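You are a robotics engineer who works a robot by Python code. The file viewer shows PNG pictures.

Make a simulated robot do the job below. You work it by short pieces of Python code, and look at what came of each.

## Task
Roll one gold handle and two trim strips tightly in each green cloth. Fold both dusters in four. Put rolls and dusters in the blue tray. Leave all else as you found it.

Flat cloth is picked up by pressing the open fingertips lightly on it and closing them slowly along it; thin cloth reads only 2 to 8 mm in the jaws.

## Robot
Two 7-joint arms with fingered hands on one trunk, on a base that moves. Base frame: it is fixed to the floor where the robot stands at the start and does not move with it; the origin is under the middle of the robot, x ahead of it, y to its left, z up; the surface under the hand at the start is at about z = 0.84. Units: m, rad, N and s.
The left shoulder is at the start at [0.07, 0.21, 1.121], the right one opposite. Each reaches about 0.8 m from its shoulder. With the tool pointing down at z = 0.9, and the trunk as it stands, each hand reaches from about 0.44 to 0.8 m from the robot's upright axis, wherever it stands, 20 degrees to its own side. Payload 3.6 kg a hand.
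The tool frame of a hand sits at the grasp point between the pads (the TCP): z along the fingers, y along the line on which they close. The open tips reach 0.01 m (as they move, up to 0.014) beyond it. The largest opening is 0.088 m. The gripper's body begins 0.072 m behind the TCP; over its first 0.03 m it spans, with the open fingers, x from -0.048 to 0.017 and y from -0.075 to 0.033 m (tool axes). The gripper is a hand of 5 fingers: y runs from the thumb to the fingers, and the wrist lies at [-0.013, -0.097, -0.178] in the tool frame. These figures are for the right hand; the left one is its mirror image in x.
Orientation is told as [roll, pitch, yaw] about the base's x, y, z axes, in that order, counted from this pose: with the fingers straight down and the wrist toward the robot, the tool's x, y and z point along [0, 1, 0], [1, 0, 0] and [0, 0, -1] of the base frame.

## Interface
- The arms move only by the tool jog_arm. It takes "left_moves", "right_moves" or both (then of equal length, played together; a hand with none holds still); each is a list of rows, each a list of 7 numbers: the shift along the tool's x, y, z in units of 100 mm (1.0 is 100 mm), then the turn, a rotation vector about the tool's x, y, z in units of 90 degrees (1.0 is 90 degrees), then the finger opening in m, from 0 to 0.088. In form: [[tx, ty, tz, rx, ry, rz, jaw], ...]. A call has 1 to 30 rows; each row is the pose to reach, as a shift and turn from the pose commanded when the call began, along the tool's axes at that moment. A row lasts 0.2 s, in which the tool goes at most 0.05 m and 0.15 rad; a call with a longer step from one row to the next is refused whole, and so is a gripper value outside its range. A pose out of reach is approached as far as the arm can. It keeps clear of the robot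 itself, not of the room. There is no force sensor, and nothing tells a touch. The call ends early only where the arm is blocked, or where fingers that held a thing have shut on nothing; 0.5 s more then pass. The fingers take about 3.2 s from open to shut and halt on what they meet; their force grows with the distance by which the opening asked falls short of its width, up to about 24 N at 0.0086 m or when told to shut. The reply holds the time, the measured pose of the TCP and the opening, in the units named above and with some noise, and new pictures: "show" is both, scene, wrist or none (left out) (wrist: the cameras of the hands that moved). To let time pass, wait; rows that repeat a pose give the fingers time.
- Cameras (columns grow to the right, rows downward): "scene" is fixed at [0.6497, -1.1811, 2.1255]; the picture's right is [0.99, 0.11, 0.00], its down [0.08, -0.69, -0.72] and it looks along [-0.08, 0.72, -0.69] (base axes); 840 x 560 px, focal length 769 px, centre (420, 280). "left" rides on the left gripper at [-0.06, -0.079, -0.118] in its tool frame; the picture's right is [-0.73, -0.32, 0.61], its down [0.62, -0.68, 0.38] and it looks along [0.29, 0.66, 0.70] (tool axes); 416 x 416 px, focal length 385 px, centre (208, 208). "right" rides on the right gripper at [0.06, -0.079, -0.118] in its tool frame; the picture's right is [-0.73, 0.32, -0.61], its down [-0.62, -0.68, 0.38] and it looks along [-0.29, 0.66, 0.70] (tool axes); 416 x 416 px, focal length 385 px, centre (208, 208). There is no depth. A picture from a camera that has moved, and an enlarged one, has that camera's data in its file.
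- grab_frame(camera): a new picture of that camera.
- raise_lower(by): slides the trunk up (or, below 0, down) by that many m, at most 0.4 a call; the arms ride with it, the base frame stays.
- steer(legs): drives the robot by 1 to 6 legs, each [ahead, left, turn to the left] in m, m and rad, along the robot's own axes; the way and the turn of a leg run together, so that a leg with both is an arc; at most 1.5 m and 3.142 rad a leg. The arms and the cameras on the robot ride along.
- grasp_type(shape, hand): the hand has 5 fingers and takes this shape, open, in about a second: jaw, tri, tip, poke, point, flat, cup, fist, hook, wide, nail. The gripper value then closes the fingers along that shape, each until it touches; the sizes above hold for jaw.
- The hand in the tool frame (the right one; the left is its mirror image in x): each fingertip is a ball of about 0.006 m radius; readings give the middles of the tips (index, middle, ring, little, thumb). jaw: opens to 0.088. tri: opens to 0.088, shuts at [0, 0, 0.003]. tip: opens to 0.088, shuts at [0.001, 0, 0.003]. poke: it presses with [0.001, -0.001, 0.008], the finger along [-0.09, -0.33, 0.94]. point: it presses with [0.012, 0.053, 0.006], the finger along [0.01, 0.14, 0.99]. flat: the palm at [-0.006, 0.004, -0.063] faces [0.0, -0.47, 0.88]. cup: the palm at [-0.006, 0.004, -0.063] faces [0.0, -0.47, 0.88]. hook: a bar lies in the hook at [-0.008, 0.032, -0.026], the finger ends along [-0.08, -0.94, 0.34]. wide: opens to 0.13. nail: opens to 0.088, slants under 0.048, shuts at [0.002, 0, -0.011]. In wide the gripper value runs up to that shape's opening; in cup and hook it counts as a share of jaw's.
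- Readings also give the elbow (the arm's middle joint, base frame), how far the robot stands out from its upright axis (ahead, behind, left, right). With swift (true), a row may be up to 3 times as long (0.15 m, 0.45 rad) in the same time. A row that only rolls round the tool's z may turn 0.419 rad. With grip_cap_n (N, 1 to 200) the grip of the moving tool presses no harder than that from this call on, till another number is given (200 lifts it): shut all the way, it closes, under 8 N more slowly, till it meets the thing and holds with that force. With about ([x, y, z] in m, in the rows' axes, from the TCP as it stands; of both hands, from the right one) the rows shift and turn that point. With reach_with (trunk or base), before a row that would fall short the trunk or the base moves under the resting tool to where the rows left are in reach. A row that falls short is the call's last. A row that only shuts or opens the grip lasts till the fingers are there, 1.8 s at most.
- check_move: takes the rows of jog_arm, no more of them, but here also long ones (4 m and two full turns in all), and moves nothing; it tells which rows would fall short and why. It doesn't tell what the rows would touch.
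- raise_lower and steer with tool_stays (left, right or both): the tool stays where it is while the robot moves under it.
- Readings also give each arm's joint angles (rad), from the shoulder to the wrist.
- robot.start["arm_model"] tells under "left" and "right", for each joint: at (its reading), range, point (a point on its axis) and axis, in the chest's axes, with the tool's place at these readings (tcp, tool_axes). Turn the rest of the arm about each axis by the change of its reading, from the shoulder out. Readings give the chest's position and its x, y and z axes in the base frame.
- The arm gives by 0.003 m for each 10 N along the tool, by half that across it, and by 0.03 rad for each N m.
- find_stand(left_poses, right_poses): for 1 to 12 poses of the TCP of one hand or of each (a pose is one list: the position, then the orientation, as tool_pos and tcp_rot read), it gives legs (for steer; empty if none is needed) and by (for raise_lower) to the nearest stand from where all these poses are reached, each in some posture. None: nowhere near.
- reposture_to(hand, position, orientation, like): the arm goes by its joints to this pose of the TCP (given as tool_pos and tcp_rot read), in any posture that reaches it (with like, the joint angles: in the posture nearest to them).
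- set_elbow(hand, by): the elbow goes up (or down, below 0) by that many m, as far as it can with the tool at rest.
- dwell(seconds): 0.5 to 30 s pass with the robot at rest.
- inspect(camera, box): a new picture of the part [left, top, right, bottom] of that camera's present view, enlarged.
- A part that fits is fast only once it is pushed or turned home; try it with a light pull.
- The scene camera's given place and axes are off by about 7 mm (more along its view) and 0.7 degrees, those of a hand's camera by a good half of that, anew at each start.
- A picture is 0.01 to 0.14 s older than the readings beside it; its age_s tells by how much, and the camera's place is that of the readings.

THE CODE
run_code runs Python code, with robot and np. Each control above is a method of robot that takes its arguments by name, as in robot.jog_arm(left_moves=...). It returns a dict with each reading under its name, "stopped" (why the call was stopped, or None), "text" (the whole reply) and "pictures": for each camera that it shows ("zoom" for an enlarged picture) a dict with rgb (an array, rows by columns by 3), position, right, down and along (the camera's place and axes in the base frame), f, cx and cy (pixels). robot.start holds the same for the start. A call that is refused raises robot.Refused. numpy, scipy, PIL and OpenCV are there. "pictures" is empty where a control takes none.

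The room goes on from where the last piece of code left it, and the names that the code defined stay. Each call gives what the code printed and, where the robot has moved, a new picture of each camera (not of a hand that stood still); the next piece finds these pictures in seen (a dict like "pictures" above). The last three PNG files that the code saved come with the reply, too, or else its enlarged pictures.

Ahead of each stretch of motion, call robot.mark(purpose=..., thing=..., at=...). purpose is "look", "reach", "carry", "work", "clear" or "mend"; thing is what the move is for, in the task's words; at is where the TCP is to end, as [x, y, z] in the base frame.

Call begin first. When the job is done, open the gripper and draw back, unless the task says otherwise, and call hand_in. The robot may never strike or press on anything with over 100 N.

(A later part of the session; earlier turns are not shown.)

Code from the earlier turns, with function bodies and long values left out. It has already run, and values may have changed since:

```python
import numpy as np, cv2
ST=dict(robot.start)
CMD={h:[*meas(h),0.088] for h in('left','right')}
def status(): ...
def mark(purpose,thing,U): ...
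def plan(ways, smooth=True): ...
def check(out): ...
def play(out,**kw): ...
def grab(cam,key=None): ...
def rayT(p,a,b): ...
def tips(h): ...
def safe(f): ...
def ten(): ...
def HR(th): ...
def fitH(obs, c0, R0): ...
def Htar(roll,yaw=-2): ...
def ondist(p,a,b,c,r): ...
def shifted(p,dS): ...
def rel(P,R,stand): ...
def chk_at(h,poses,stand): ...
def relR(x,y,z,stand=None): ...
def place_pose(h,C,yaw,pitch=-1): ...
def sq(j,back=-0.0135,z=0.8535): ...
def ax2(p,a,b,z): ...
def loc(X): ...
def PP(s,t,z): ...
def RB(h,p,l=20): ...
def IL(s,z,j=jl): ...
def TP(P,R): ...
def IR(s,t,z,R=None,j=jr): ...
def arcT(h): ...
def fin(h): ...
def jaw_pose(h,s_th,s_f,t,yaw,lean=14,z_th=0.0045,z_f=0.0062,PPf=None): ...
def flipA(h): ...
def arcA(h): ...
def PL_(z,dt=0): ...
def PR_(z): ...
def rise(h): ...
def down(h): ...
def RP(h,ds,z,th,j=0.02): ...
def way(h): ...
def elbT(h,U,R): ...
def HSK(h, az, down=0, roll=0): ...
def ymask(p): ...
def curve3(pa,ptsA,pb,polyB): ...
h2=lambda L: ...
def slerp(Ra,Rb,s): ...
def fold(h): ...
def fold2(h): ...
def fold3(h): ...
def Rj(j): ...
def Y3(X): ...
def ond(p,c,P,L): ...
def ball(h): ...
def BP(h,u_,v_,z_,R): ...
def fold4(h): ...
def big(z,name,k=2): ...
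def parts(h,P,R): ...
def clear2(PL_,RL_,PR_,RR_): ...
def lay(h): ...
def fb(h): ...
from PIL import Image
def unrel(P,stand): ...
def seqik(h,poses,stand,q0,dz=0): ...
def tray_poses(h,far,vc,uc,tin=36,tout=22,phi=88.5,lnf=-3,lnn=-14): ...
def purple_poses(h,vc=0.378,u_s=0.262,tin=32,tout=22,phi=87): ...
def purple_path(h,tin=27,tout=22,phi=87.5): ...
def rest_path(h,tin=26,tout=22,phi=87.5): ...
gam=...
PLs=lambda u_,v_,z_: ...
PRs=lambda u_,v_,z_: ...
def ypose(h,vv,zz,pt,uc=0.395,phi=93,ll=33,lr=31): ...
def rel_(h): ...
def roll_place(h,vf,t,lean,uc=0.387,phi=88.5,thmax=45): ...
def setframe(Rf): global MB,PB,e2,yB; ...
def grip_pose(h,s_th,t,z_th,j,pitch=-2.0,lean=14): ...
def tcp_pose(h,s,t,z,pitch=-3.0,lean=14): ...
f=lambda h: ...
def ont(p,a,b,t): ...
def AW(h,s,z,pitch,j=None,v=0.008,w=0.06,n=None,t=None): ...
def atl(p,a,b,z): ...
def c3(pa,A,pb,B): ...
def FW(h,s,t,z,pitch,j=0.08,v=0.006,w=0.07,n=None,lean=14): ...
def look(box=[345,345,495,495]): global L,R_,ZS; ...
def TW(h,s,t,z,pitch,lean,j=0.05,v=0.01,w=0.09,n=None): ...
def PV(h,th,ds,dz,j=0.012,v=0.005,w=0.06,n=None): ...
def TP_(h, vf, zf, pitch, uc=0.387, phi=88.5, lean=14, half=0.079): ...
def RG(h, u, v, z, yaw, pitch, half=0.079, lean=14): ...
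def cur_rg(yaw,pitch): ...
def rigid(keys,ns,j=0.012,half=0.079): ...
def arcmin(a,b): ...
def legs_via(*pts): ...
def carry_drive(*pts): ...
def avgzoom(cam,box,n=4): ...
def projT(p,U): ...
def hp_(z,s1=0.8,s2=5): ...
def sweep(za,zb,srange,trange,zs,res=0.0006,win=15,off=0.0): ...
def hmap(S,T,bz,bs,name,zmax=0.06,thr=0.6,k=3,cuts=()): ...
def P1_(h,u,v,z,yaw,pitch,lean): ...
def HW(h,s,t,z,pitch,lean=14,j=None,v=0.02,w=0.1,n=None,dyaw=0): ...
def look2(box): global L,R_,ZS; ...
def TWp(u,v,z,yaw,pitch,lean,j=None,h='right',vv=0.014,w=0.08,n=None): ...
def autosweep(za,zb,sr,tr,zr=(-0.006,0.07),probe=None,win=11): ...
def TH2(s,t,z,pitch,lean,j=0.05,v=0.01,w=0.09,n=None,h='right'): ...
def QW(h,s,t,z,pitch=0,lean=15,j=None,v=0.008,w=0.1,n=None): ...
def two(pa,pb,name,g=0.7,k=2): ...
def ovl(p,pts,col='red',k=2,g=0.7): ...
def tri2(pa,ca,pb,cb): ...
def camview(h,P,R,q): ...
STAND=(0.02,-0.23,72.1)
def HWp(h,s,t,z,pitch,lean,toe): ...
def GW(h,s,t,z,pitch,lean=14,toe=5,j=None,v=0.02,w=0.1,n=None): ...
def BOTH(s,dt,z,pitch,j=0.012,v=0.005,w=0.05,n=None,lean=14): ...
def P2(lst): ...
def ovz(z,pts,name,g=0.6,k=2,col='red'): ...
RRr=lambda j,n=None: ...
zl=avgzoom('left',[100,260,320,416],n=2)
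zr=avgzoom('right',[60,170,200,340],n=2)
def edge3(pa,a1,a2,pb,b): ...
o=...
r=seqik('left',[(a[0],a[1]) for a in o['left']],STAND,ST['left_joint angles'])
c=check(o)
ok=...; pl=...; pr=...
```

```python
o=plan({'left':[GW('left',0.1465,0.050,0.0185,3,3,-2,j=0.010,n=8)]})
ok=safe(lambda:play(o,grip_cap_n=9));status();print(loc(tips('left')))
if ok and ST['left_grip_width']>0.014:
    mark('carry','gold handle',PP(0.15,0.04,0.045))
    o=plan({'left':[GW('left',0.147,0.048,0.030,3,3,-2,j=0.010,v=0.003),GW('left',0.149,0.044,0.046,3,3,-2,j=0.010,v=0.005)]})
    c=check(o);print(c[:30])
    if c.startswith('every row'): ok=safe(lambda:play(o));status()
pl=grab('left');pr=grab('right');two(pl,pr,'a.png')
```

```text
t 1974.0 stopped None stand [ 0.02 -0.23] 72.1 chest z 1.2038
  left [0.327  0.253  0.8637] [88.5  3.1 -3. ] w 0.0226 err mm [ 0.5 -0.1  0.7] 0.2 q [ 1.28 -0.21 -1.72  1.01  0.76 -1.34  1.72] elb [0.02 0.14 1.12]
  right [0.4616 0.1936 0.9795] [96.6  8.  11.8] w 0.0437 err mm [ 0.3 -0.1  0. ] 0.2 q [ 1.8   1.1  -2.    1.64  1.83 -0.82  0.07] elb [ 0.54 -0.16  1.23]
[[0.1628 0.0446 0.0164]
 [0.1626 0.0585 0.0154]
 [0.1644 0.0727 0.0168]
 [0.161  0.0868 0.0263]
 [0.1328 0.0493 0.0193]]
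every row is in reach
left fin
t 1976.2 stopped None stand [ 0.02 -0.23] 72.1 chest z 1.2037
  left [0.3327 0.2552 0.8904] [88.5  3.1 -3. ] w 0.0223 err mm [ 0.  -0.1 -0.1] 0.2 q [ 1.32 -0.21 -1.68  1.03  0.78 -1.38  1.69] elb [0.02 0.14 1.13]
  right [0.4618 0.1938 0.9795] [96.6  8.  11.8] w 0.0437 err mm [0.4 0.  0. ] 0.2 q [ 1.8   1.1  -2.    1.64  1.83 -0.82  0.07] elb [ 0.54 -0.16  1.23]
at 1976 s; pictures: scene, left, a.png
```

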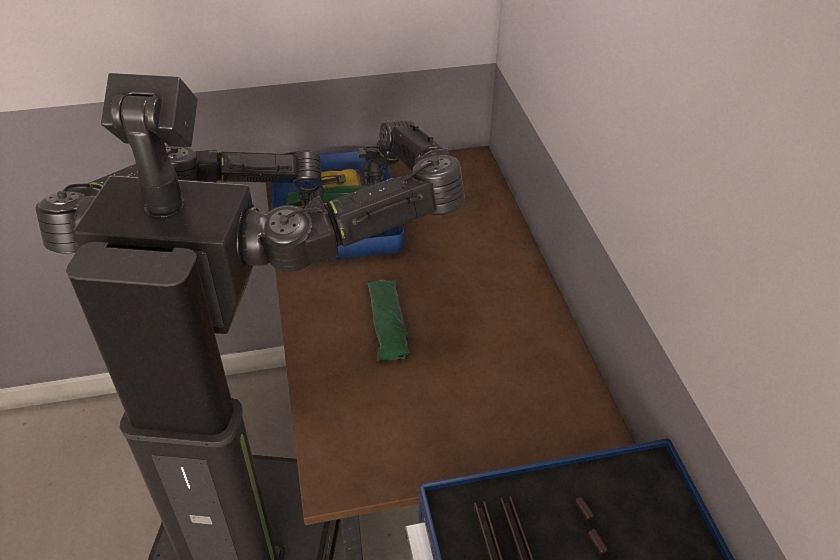

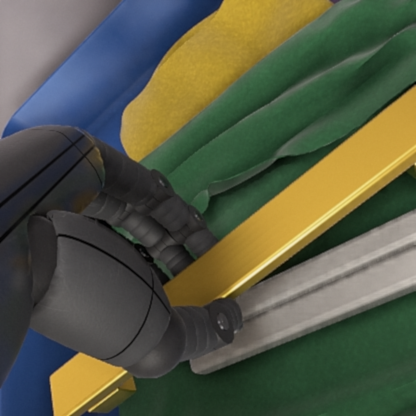

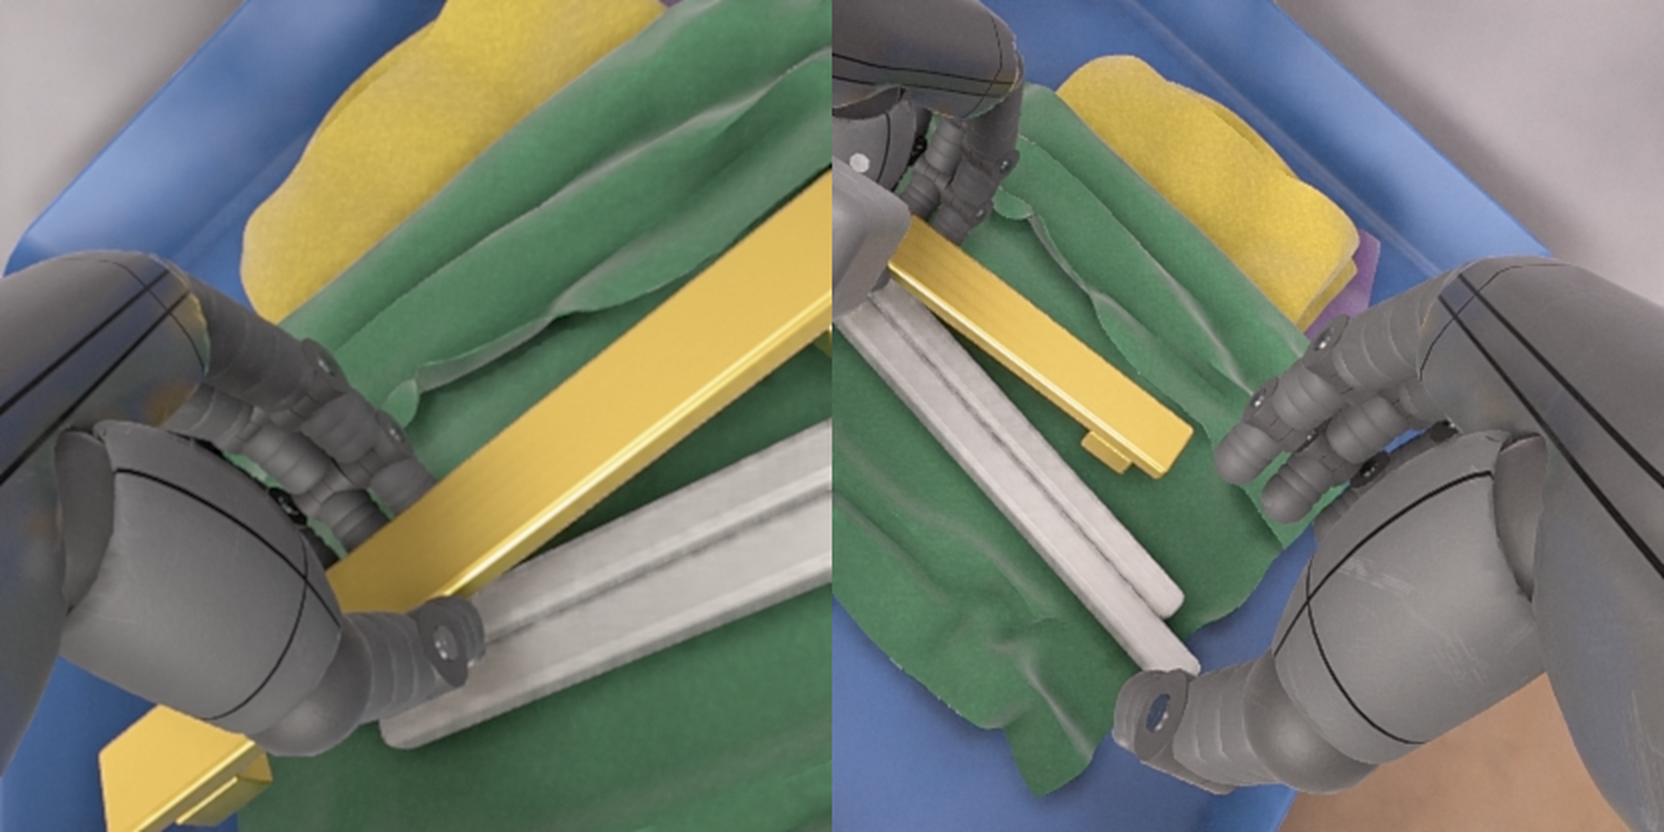

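```python
print('rear strip',atl(pl,191,364,0.012),atl(pl,415,272,0.012),atl(pr,183,331,0.012),'rear edge',atl(pr,100,272,0.012),atl(pr,150,328,0.012))
print('front strip',atl(pr,175.5,298,0.014),atl(pr,168,307,0.014),'front edge',atl(pr,60,172,0.014),atl(pl,300,272,0.014),atl(pl,410,215,0.014))
mark('carry','gold handle',PP(0.235,0.055,0.10))
o=plan({'left':[GW('left',0.160,0.048,0.075,3,5,0,j=0.010,v=0.008),GW('left',0.235,0.055,0.105,3,7,3,j=0.010,v=0.012)]})
c=check(o);print(c[:30])
if c.startswith('every row'): ok=safe(lambda:play(o));status()
for t in(-0.02,-0.03,-0.04):
    print(t,[clear2(CMD['left'][0],CMD['left'][1],*HWp('right',0.125,t+dt,z,0,3,-8))[0] for z,dt in((0.06,0),(0.012,0),(0.016,0.022))])
```

```text
rear strip [0.1383 0.0823 0.012 ] [ 0.1236 -0.0203  0.012 ] [ 0.1173 -0.1211  0.012 ] rear edge [ 0.1114 -0.0514  0.012 ] [ 0.1043 -0.1014  0.012 ]
front strip [ 0.1312 -0.1029  0.014 ] [ 0.1227 -0.1024  0.014 ] front edge [0.1469 0.0179 0.014 ] [0.1467 0.0163 0.014 ] [ 0.1421 -0.0318  0.014 ]
every row is in reach
left fin
t 1978.8 stopped None stand [ 0.02 -0.23] 72.1 chest z 1.2035
  left [0.3267 0.3422 0.9492] [83.7  3.1 -7.1] w 0.0198 err mm [ 0.1  0.5 -0.3] 0.1 q [ 1.42 -0.15 -1.57  0.86  0.89 -1.21  1.39] elb [0.   0.16 1.16]
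  right [0.4618 0.1938 0.9794] [96.6  8.  11.8] w 0.0437 err mm [ 0.4  0.  -0.1] 0.2 q [ 1.8   1.1  -2.    1.65  1.83 -0.82  0.07] elb [ 0.54 -0.16  1.23]
-0.02 [(0.114, 'cam', 'mid'), (0.138, 'cam', 'mid'), (0.13, 'cam', 'mid')]
-0.03 [(0.119, 'cam', 'mid'), (0.142, 'cam', 'mid'), (0.132, 'cam', 'mid')]
-0.04 [(0.119, 'cam', 'cam'), (0.146, 'cam', 'cam'), (0.135, 'cam', 'mid')]
at 1979 s; pictures: scene, left
```

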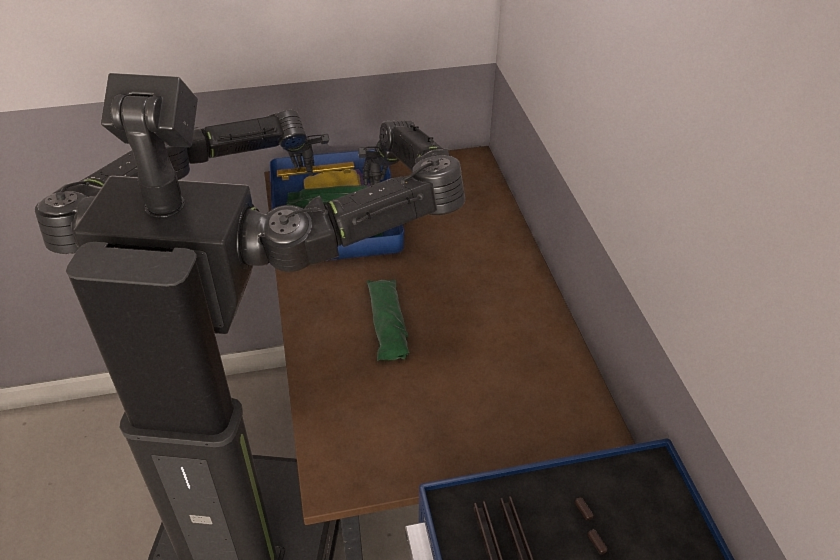

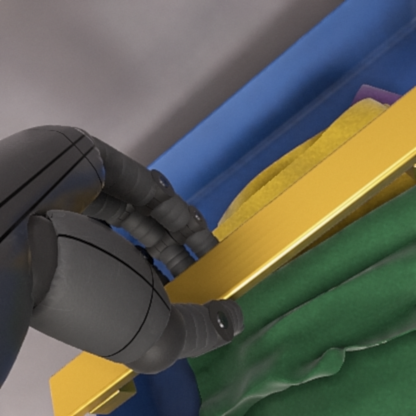

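```python
mark('reach','trim strips',PP(0.131,-0.004,0.012))
o=plan({'right':[GW('right',0.124,-0.020,0.060,0,4,-5,j=0.040,v=0.016,w=0.08),GW('right',0.131,-0.004,0.032,-1,1,-7.7,j=0.040,v=0.009),GW('right',0.131,-0.004,0.0118,-1,1,-7.7,j=0.040,v=0.005)]})
print(min(clear2(CMD['left'][0],CMD['left'][1],b[0],b[1])[0] for b in o['right']))
c=check(o);print(c[:30])
if c.startswith('every row'):
    ok=safe(lambda:play(o));status();print(loc(tips('right')))
    pl=grab('left');pr=grab('right');two(pl,pr,'a.png')
```

```text
(0.115, 'cam', 'palm')
every row is in reach
right fi
t 1982.5 stopped None stand [ 0.02 -0.23] 72.1 chest z 1.2036
  left [0.3266 0.3421 0.9491] [83.8  3.  -7.1] w 0.0195 err mm [ 0.   0.4 -0.4] 0.1 q [ 1.42 -0.15 -1.58  0.86  0.89 -1.21  1.39] elb [0.01 0.16 1.16]
  right [0.3805 0.2349 0.8561] [79.  -1.   0.8] w 0.04 err mm [ 1.   0.4 -0.2] 0.2 q [ 1.51  0.84 -2.04  1.79  0.65 -0.75  1.36] elb [ 0.51 -0.08  1.18]
[[ 0.1581 -0.0037  0.0087]
 [ 0.1555 -0.0172  0.0094]
 [ 0.1556 -0.0317  0.0118]
 [ 0.1546 -0.0438  0.0214]
 [ 0.105  -0.0017  0.0075]]
at 1982 s; pictures: scene, right, a.png
```

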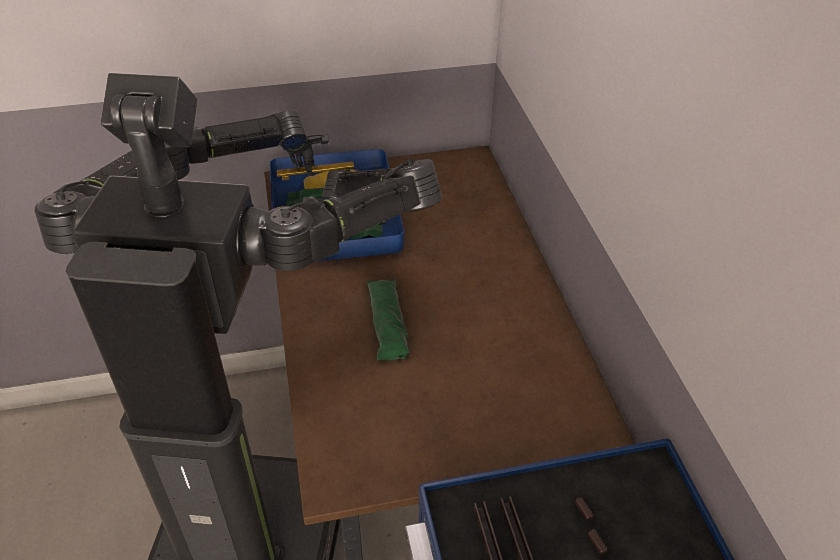

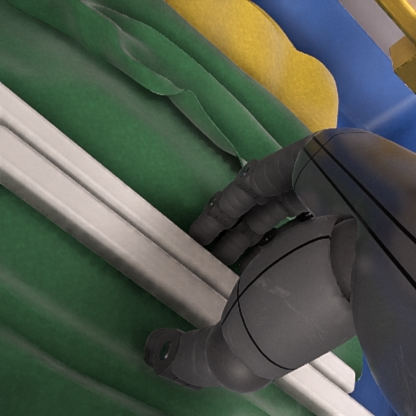

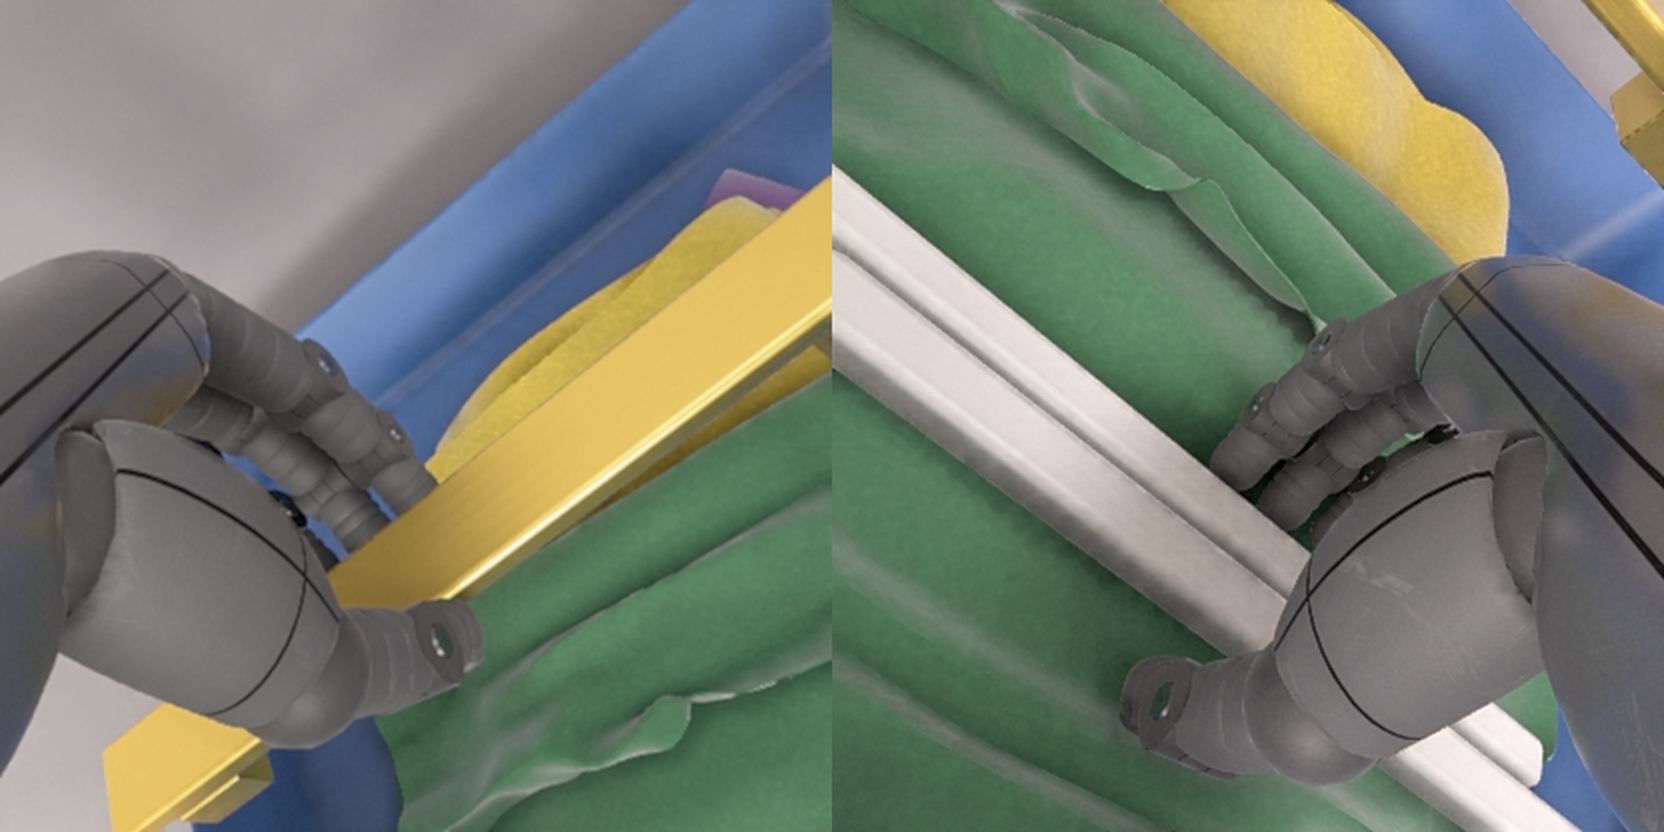

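```python
o=plan({'right':[GW('right',0.131,-0.004,0.0118,-1,1,-7.7,j=0.014,n=6)]})
ok=safe(lambda:play(o));print(ST['right_grip_width'],ST['left_grip_width'])
if ok and ST['right_grip_width']>0.018:
    mark('carry','trim strips',PP(0.1355,0.02,0.012))
    o=plan({'right':[GW('right',0.131,-0.003,0.018,-1,1,-7.7,j=0.014,v=0.003),GW('right',0.135,0.019,0.018,-1,1,-3.9,j=0.014,v=0.005),GW('right',0.135,0.020,0.0122,-1,1,-3.9,j=0.014,v=0.003)]})
    ok=safe(lambda:play(o));print(ST['right_grip_width'],ST['left_grip_width'])
    if ok:
        mark('clear','trim strips',PP(0.09,-0.085,0.12))
        o=plan({'right':[GW('right',0.135,0.020,0.0125,-1,1,-3.9,j=0.036,n=3),GW('right',0.132,0.016,0.040,0,2,-3,j=0.038,v=0.01),GW('right',0.085,-0.088,0.125,10,12,10,j=0.030,v=0.025)]})
        print(min(clear2(CMD['left'][0],CMD['left'][1],b[0],b[1])[0] for b in o['right']))
        ok=safe(lambda:play(o))
status();pl=grab('left');pr=grab('right');two(pl,pr,'a.png')
```

```text
0.0201 0.0195
0.0201 0.0186
(0.108, 'cam', 'mid')
t 1996.2 stopped None stand [ 0.02 -0.23] 72.1 chest z 1.2027
  left [0.3267 0.342  0.9491] [83.7  3.  -7.1] w 0.0189 err mm [ 0.1  0.2 -0.4] 0.1 q [ 1.42 -0.15 -1.57  0.86  0.89 -1.21  1.39] elb [0.   0.16 1.16]
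  right [0.461  0.1831 0.9693] [96.6 10.1 11.9] w 0.0291 err mm [ 0.3 -0.7 -0.2] 0.1 q [ 1.83  1.1  -2.07  1.66  1.84 -0.82  0.08] elb [ 0.54 -0.16  1.23]
at 1996 s; pictures: scene, right, a.png
```

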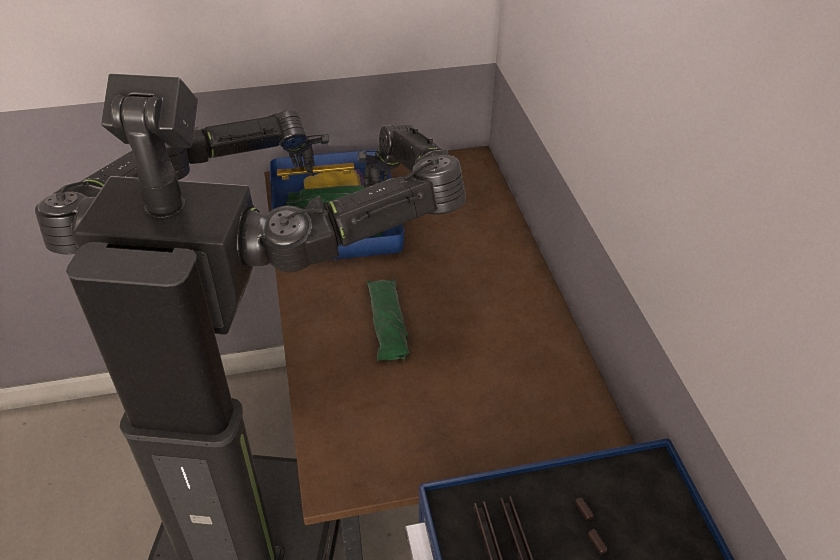

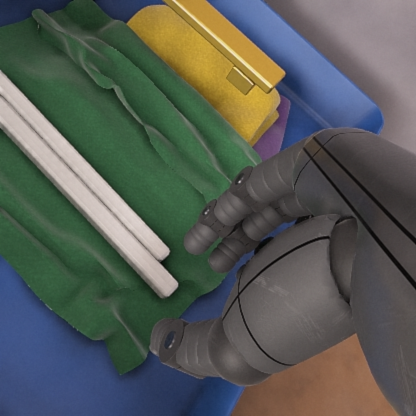

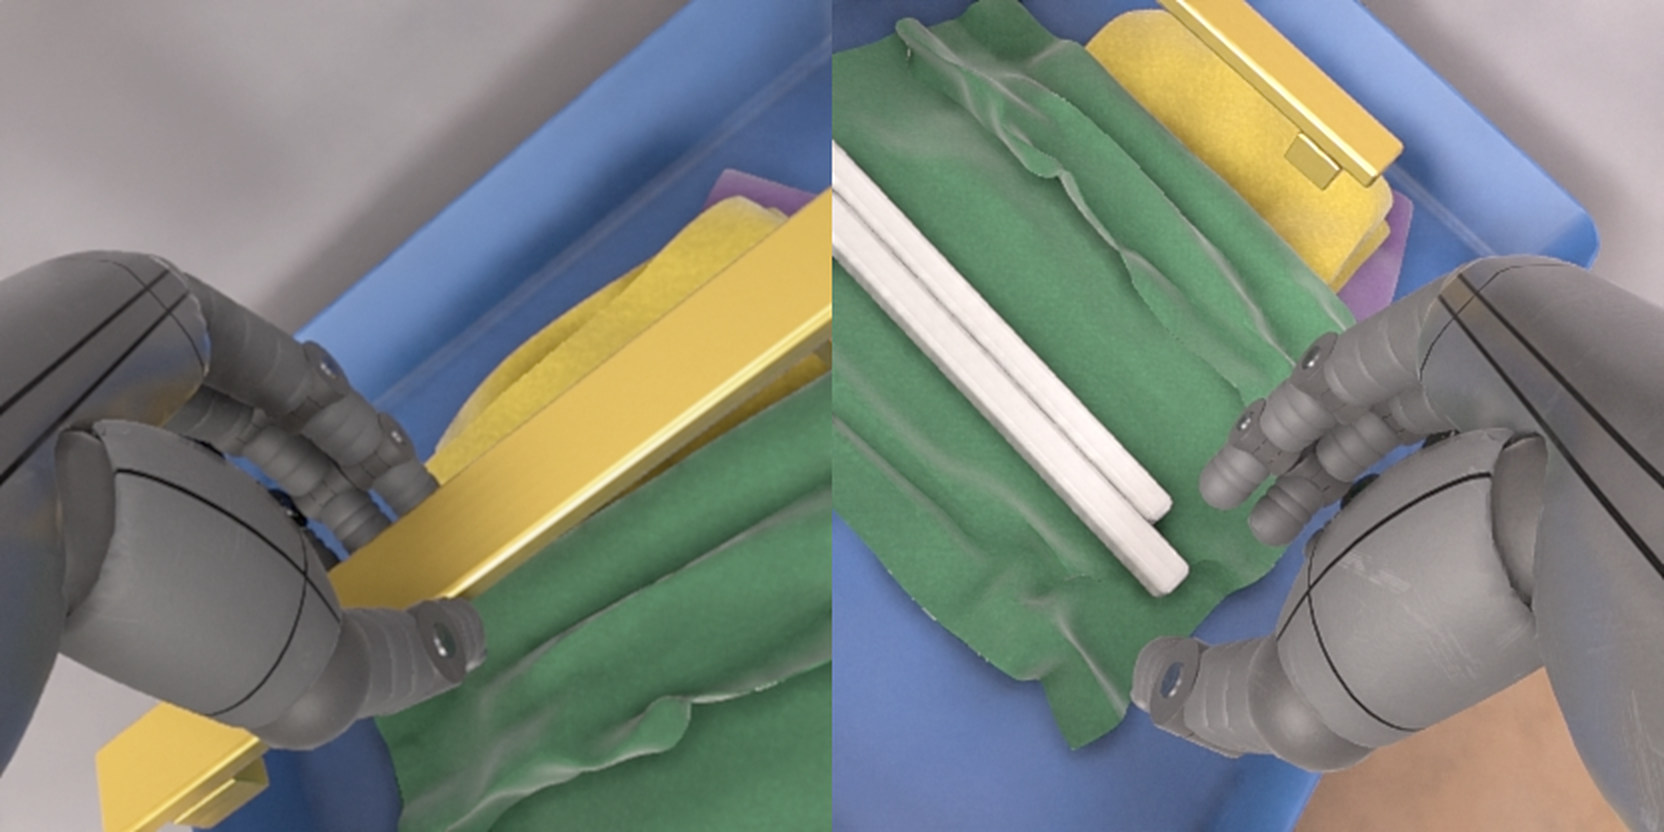

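```python
a=atl(pr,169,249,0.014);b=atl(pr,1,71,0.014);print('front edge',a,b,'rear',atl(pr,165,297,0.004),atl(pr,1,126,0.004),atl(pr,178,284,0.012))
slope=(b[0]-a[0])/(b[1]-a[1]);sf=a[0]+slope*(0.0305-a[1]);print(np.degrees(np.arctan(slope)),sf)
toe=float(np.degrees(np.arctan(slope)))-0.2;sc=float(sf+0.0115)
mark('carry','gold handle',PP(sc,0.0305,0.021))
o=plan({'left':[GW('left',sc+0.006,0.034,0.065,3,4,toe,j=0.010,v=0.012),GW('left',sc+0.001,0.0305,0.036,3,3,toe,j=0.010,v=0.006),GW('left',sc,0.0305,0.0225,3,3,toe,j=0.010,v=0.003)]})
print(min(clear2(x[0],x[1],CMD['right'][0],CMD['right'][1])[0] for x in o['left']))
```

```text
front edge [ 0.1362 -0.0773  0.014 ] [0.1553 0.0952 0.014 ] rear [ 0.1113 -0.097   0.004 ] [0.128  0.0672 0.004 ] [ 0.1216 -0.0977  0.012 ]
6.318317562887744 0.14813611594202897
(0.076, 'cam', 'tcp')
at 1996 s; pictures: none, as the robot has not moved
```

```python
c=check(o);print(c[:30])
if c.startswith('every row'):
    ok=safe(lambda:play(o));status()
pl=grab('left');pr=grab('right');two(pl,pr,'a.png')
```

```text
every row is in reach
left fin
t 1999.9 stopped None stand [ 0.02 -0.23] 72.1 chest z 1.2043
  left [0.3468 0.2653 0.8705] [80.5  2.9 -3.3] w 0.0195 err mm [0.1 0.1 3.5] 0.3 q [ 1.29 -0.24 -1.7   0.91  0.78 -1.22  1.53] elb [0.03 0.13 1.12]
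  right [0.4609 0.183  0.9698] [96.5 10.1 11.8] w 0.0291 err mm [ 0.1 -0.8  0.3] 0.3 q [ 1.83  1.1  -2.07  1.66  1.84 -0.82  0.08] elb [ 0.54 -0.16  1.23]
at 2000 s; pictures: scene, left, a.png
```

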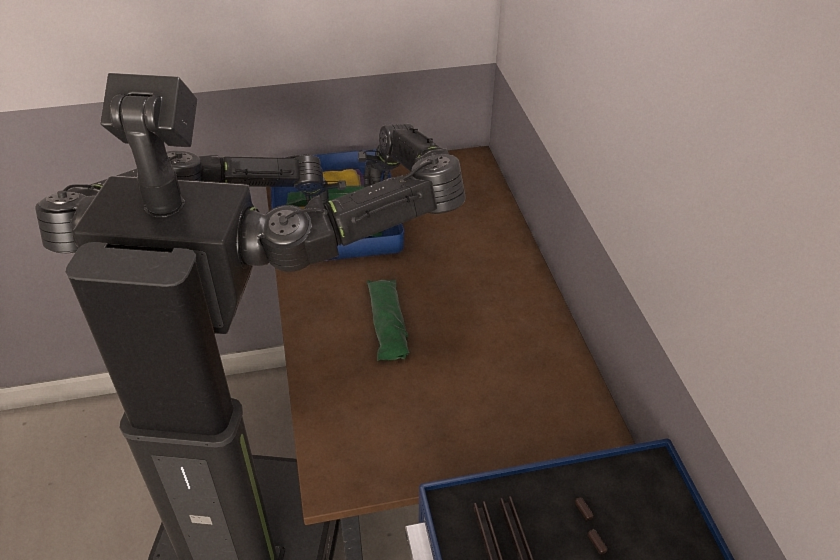

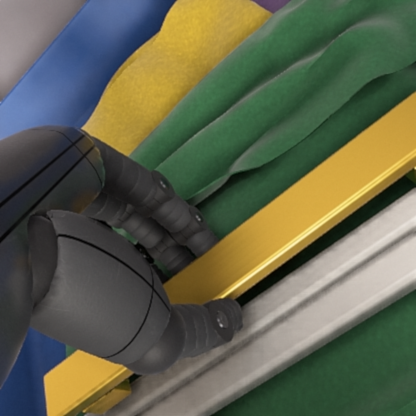

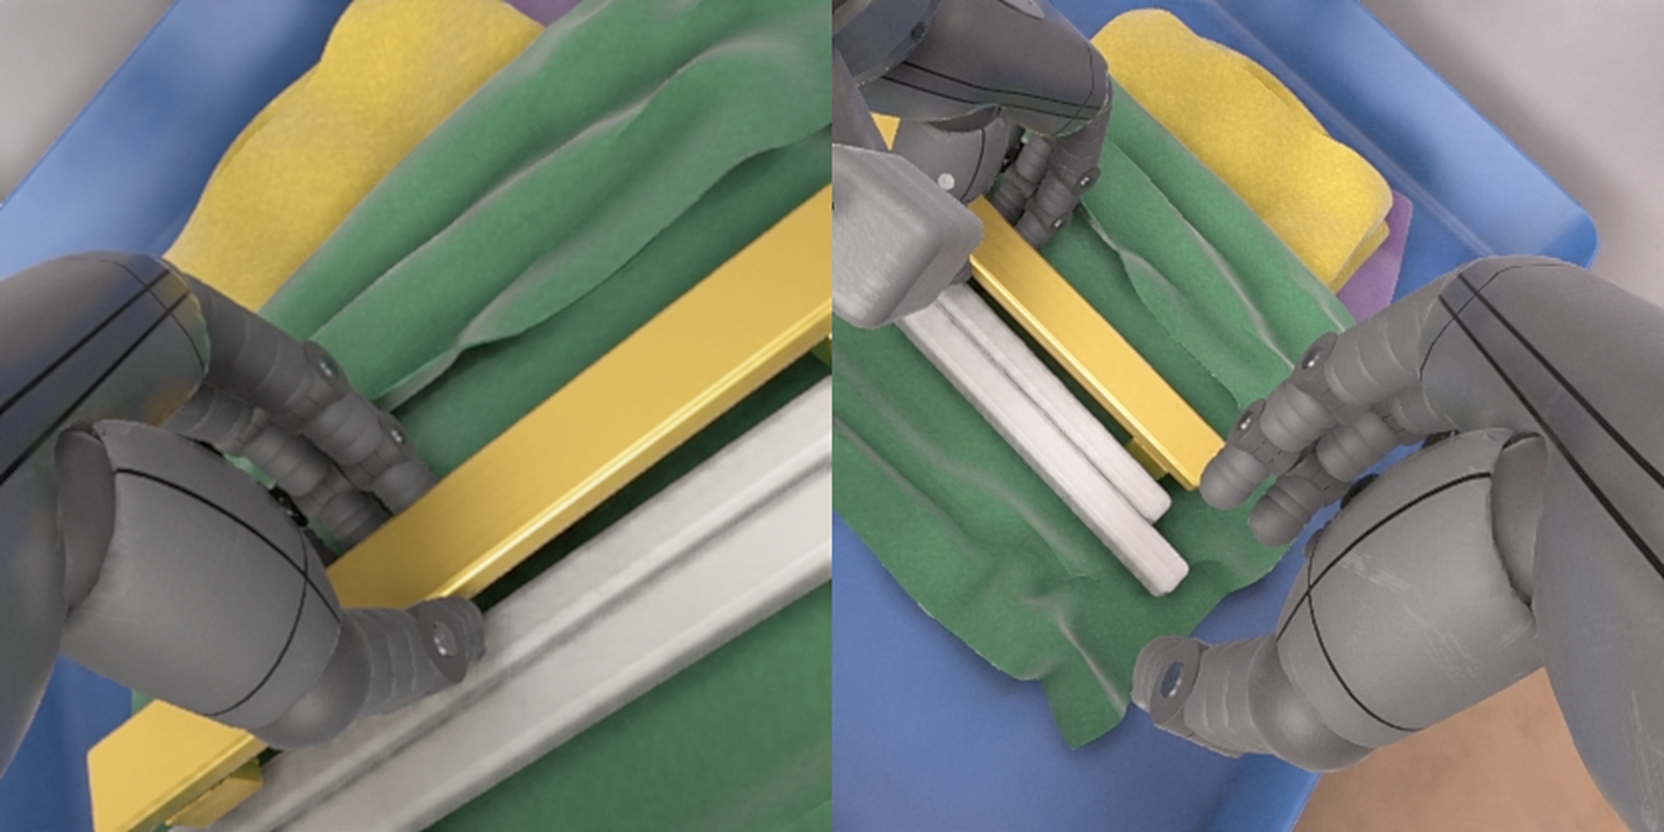

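```python
mark('clear','gold handle',PP(0.085,0.10,0.10))
o=P2([(GW('left',sc,0.0305,0.0258,3,3,toe,j=0.034,n=4),GW('right',0.085,-0.088,0.125,10,12,10,j=0.030)),
      (GW('left',sc-0.002,0.034,0.055,4,5,toe,j=0.034,v=0.008),GW('right',0.083,-0.088,0.122,12,12,10,j=0.030)),
      (GW('left',0.080,0.100,0.110,20,12,8,j=0.030,v=0.018),GW('right',0.075,-0.075,0.110,20,12,8,j=0.030))])
print(min(clear2(a[0],a[1],b[0],b[1])[0] for a,b in zip(o['left'],o['right'])))
c=check(o);print(c[:30])
if c.startswith('every row'):
    ok=safe(lambda:play(o));status()
    pl=grab('left');pr=grab('right')
    pts3=[(s,t,0.002) for s in np.arange(0.04,0.181,0.02) for t in np.arange(-0.14,0.15,0.02)]
    a=ovl(pl,pts3);b=ovl(pr,pts3);c=Image.new('RGB',(a.width*2,a.height));c.paste(a,(0,0));c.paste(b,(a.width,0));c.save('a.png')
```

```text
(0.076, 'cam', 'tcp')
every row is in reach
left fin
t 2004.3 stopped None stand [ 0.02 -0.23] 72.1 chest z 1.2033
  left [0.2731 0.1889 0.9544] [ 78.6  19.8 -12.1] w 0.0304 err mm [ 0.3 -0.7 -0.1] 0.2 q [ 1.62  0.12 -1.8   1.6   1.28 -1.19  1.79] elb [-0.07  0.2   1.21]
  right [0.4483 0.1747 0.9542] [94.3 20.  11.7] w 0.0291 err mm [ 1.1  0.1 -0.3] 0.4 q [ 1.85  1.   -2.12  1.62  1.85 -0.92  0.19] elb [ 0.53 -0.13  1.24]
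at 2004 s; pictures: scene, right, left, a.png
```

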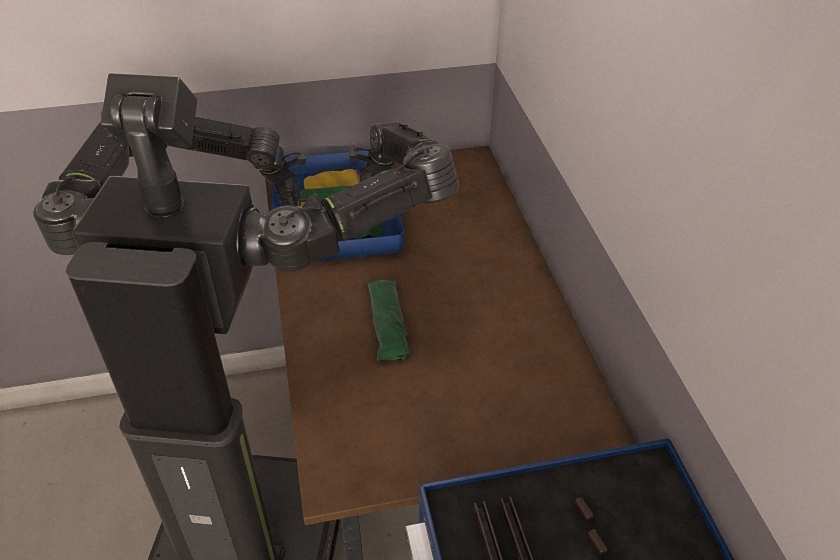

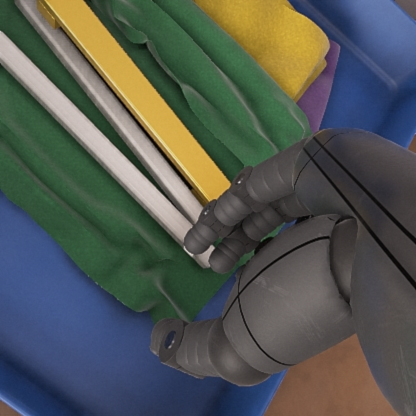

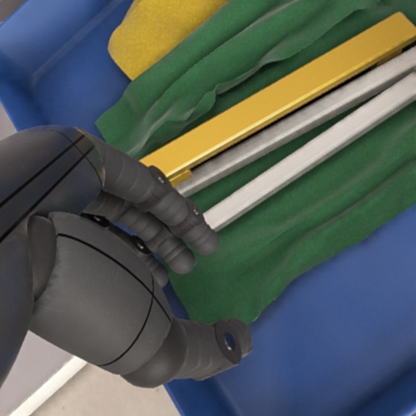

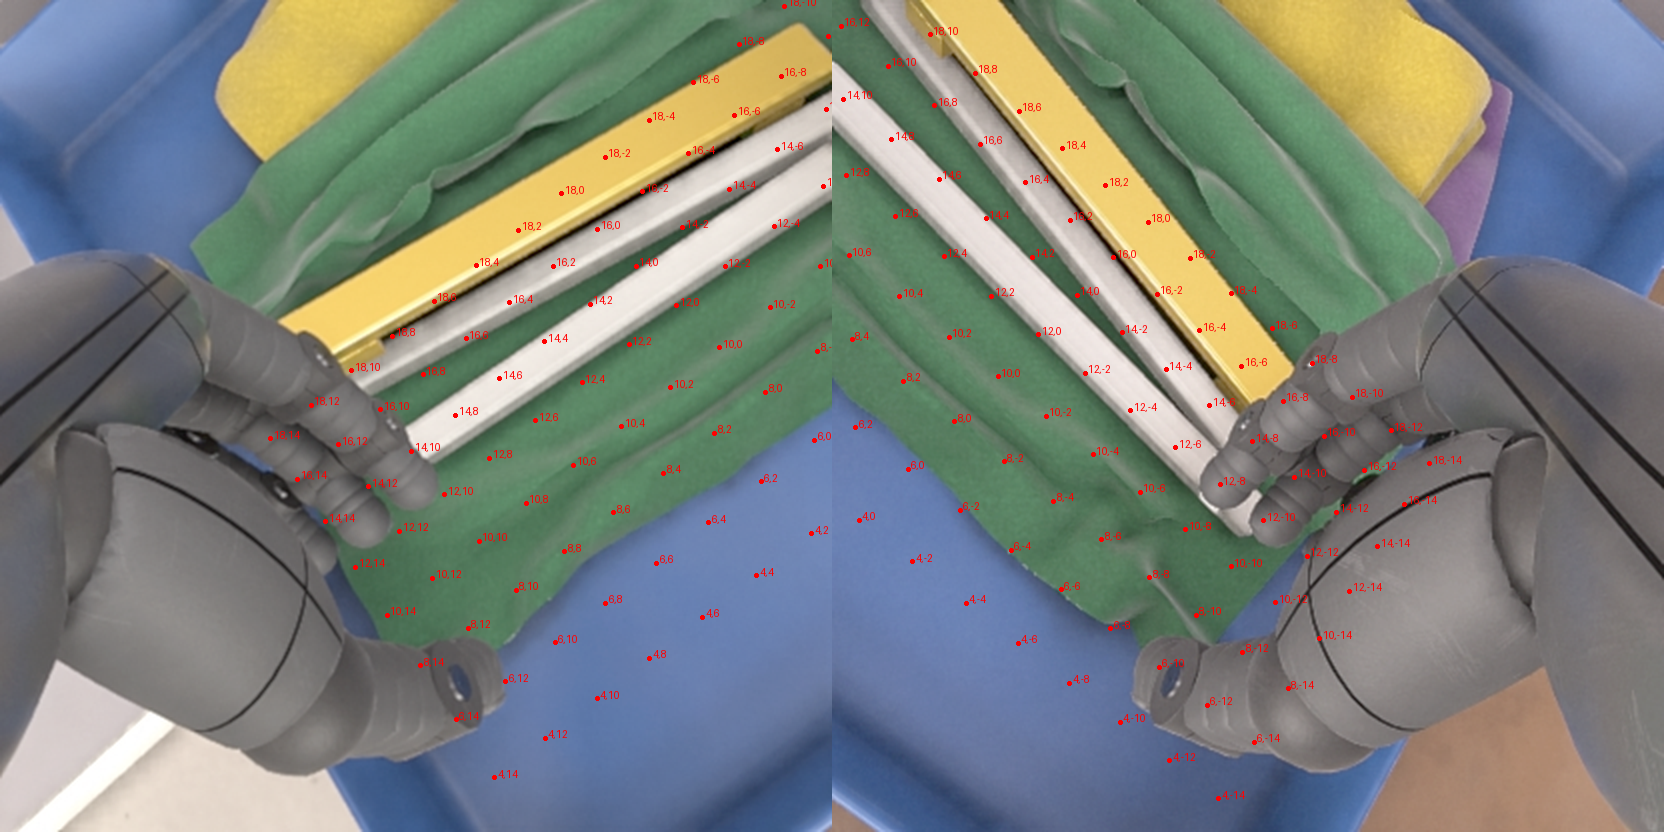

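```python
mark('reach','green cloth of the first roll',PP(0.075,0.01,0.008))
LP=lambda z,j,**k:GW('left',0.0825,0.098,z,-2,3,14,j=j,**k);RP_=lambda z,j,**k:GW('right',0.068,-0.077,z,-2,2,7,j=j,**k)
o=P2([(LP(0.035,0.021,v=0.013,w=0.08),RP_(0.035,0.021,v=0.013,w=0.08)),(LP(0.008,0.021,v=0.005),RP_(0.008,0.021,v=0.005))])
print(min(clear2(a[0],a[1],b[0],b[1])[0] for a,b in zip(o['left'],o['right'])))
c=check(o);print(c[:30])
if c.startswith('every row'):
    ok=safe(lambda:play(o));status()
    for h in('left','right'): print(loc(tips(h)))
    pl=grab('left');pr=grab('right');two(pl,pr,'a.png')
```

```text
(0.098, 'cam', 'cam')
every row is in reach
left fin
t 2007.0 stopped None stand [ 0.02 -0.23] 72.1 chest z 1.2034
  left [0.2747 0.1916 0.8544] [72.6 -2.1 -2.9] w 0.0226 err mm [-0.2 -0.4  1.9] 0.2 q [ 1.45 -0.03 -2.01  1.58  0.7  -1.27  1.97] elb [-0.03  0.18  1.15]
  right [0.4495 0.1669 0.8542] [93.5 -2.1  1.9] w 0.0229 err mm [ 0.7 -0.6  1.7] 0.3 q [ 1.53  1.15 -2.1   1.83  0.9  -0.41  0.75] elb [ 0.54 -0.18  1.18]
[[0.098  0.0891 0.0081]
 [0.1015 0.103  0.0073]
 [0.1032 0.1164 0.0093]
 [0.1094 0.1294 0.0194]
 [0.0658 0.1018 0.0067]]
[[ 0.083  -0.0704  0.0075]
 [ 0.0853 -0.085   0.0071]
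 [ 0.0868 -0.0983  0.0091]
 [ 0.0911 -0.1113  0.019 ]
 [ 0.0503 -0.0799  0.0068]]
at 2007 s; pictures: scene, right, left, a.png
```

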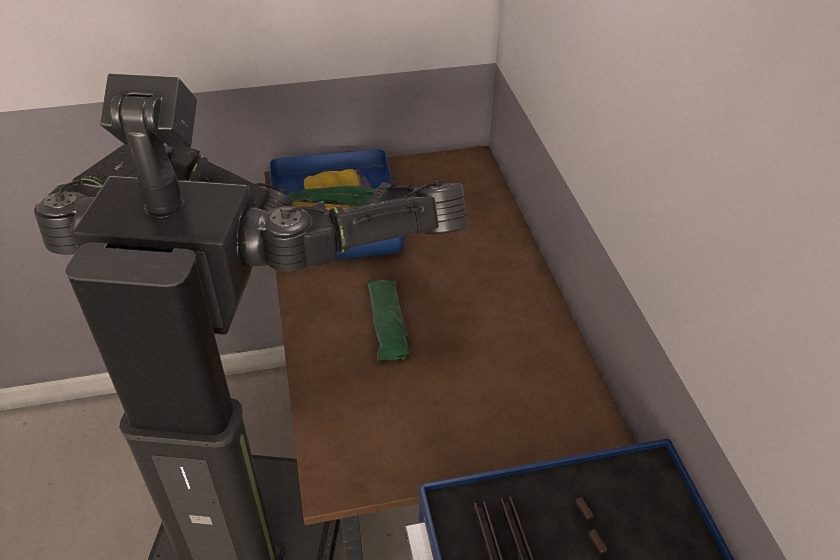

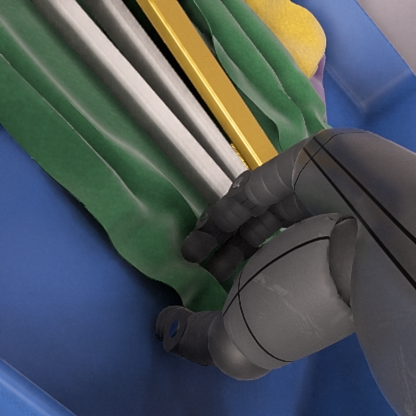

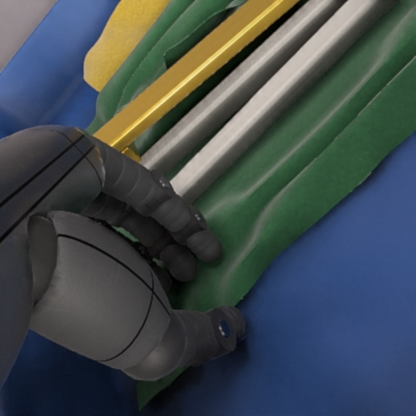

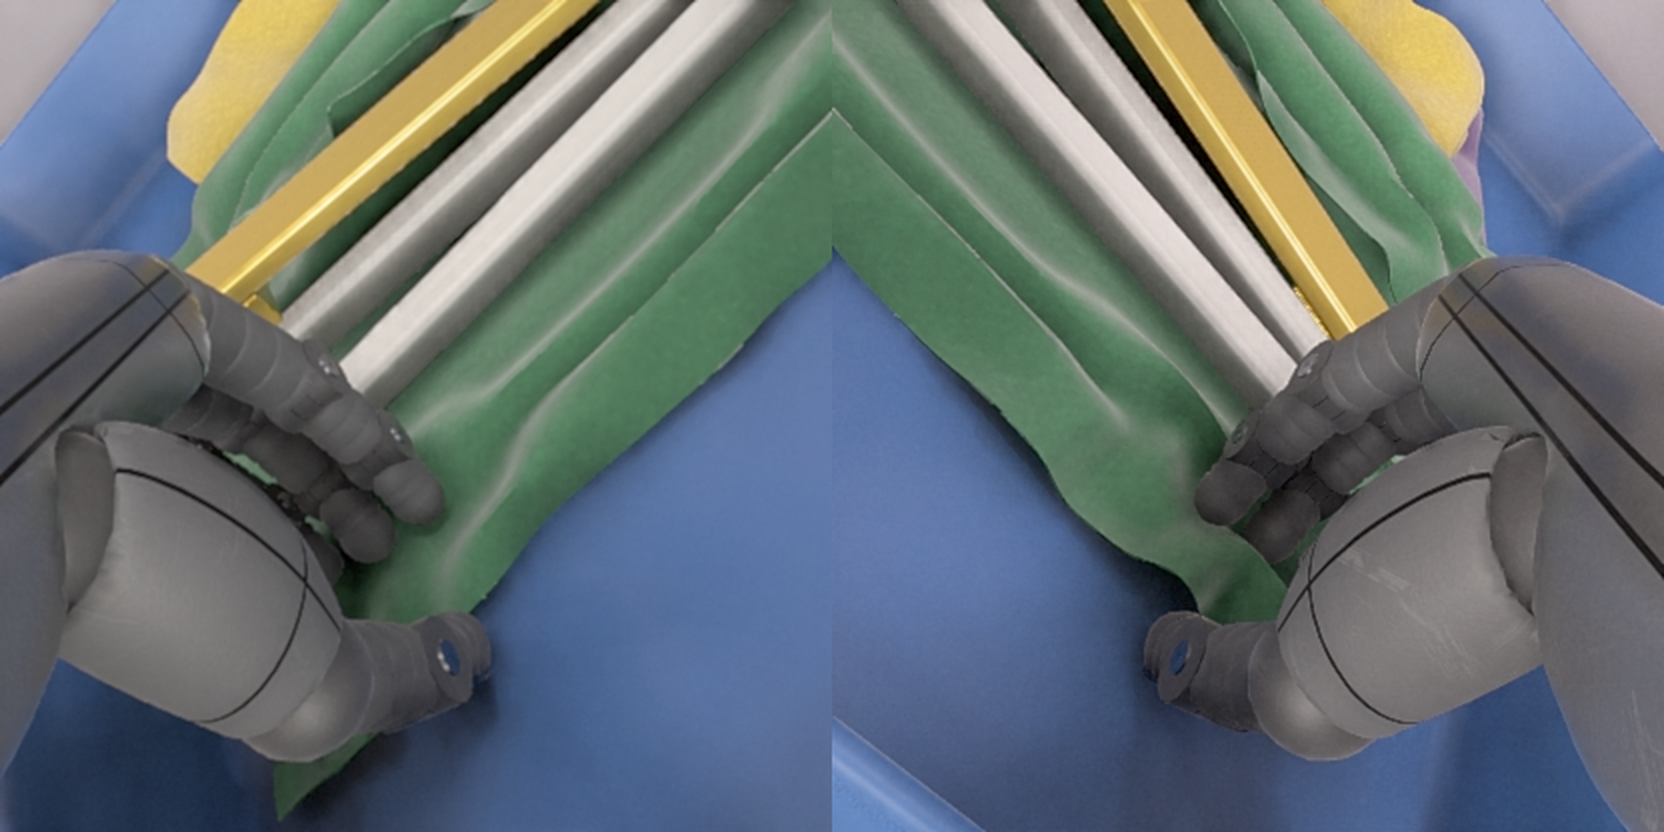

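```python
o=P2([(LP(0.008,0.0,n=8),RP_(0.008,0.0,n=8))])
ok=safe(lambda:play(o,grip_cap_n=16));status()
for h in('left','right'): print(loc(tips(h))[[0,1,4]])
pl=grab('left');pr=grab('right');two(pl,pr,'a.png')
```

```text
t 2009.8 stopped None stand [ 0.02 -0.23] 72.1 chest z 1.2033
  left [0.2749 0.1917 0.8539] [72.6 -2.1 -3. ] w 0.0034 err mm [ 0.  -0.3  1.4] 0.2 q [ 1.45 -0.03 -2.01  1.58  0.7  -1.27  1.97] elb [-0.03  0.18  1.15]
  right [0.4495 0.1671 0.8536] [93.5 -2.2  1.9] w 0.0031 err mm [ 0.7 -0.3  1.1] 0.3 q [ 1.53  1.15 -2.1   1.82  0.9  -0.41  0.75] elb [ 0.54 -0.18  1.18]
[[0.0893 0.0926 0.0071]
 [0.0897 0.1047 0.0069]
 [0.0807 0.0982 0.0091]]
[[ 0.0753 -0.0711  0.0059]
 [ 0.075  -0.0855  0.0075]
 [ 0.0663 -0.0778  0.0092]]
at 2010 s; pictures: scene, right, left, a.png
```

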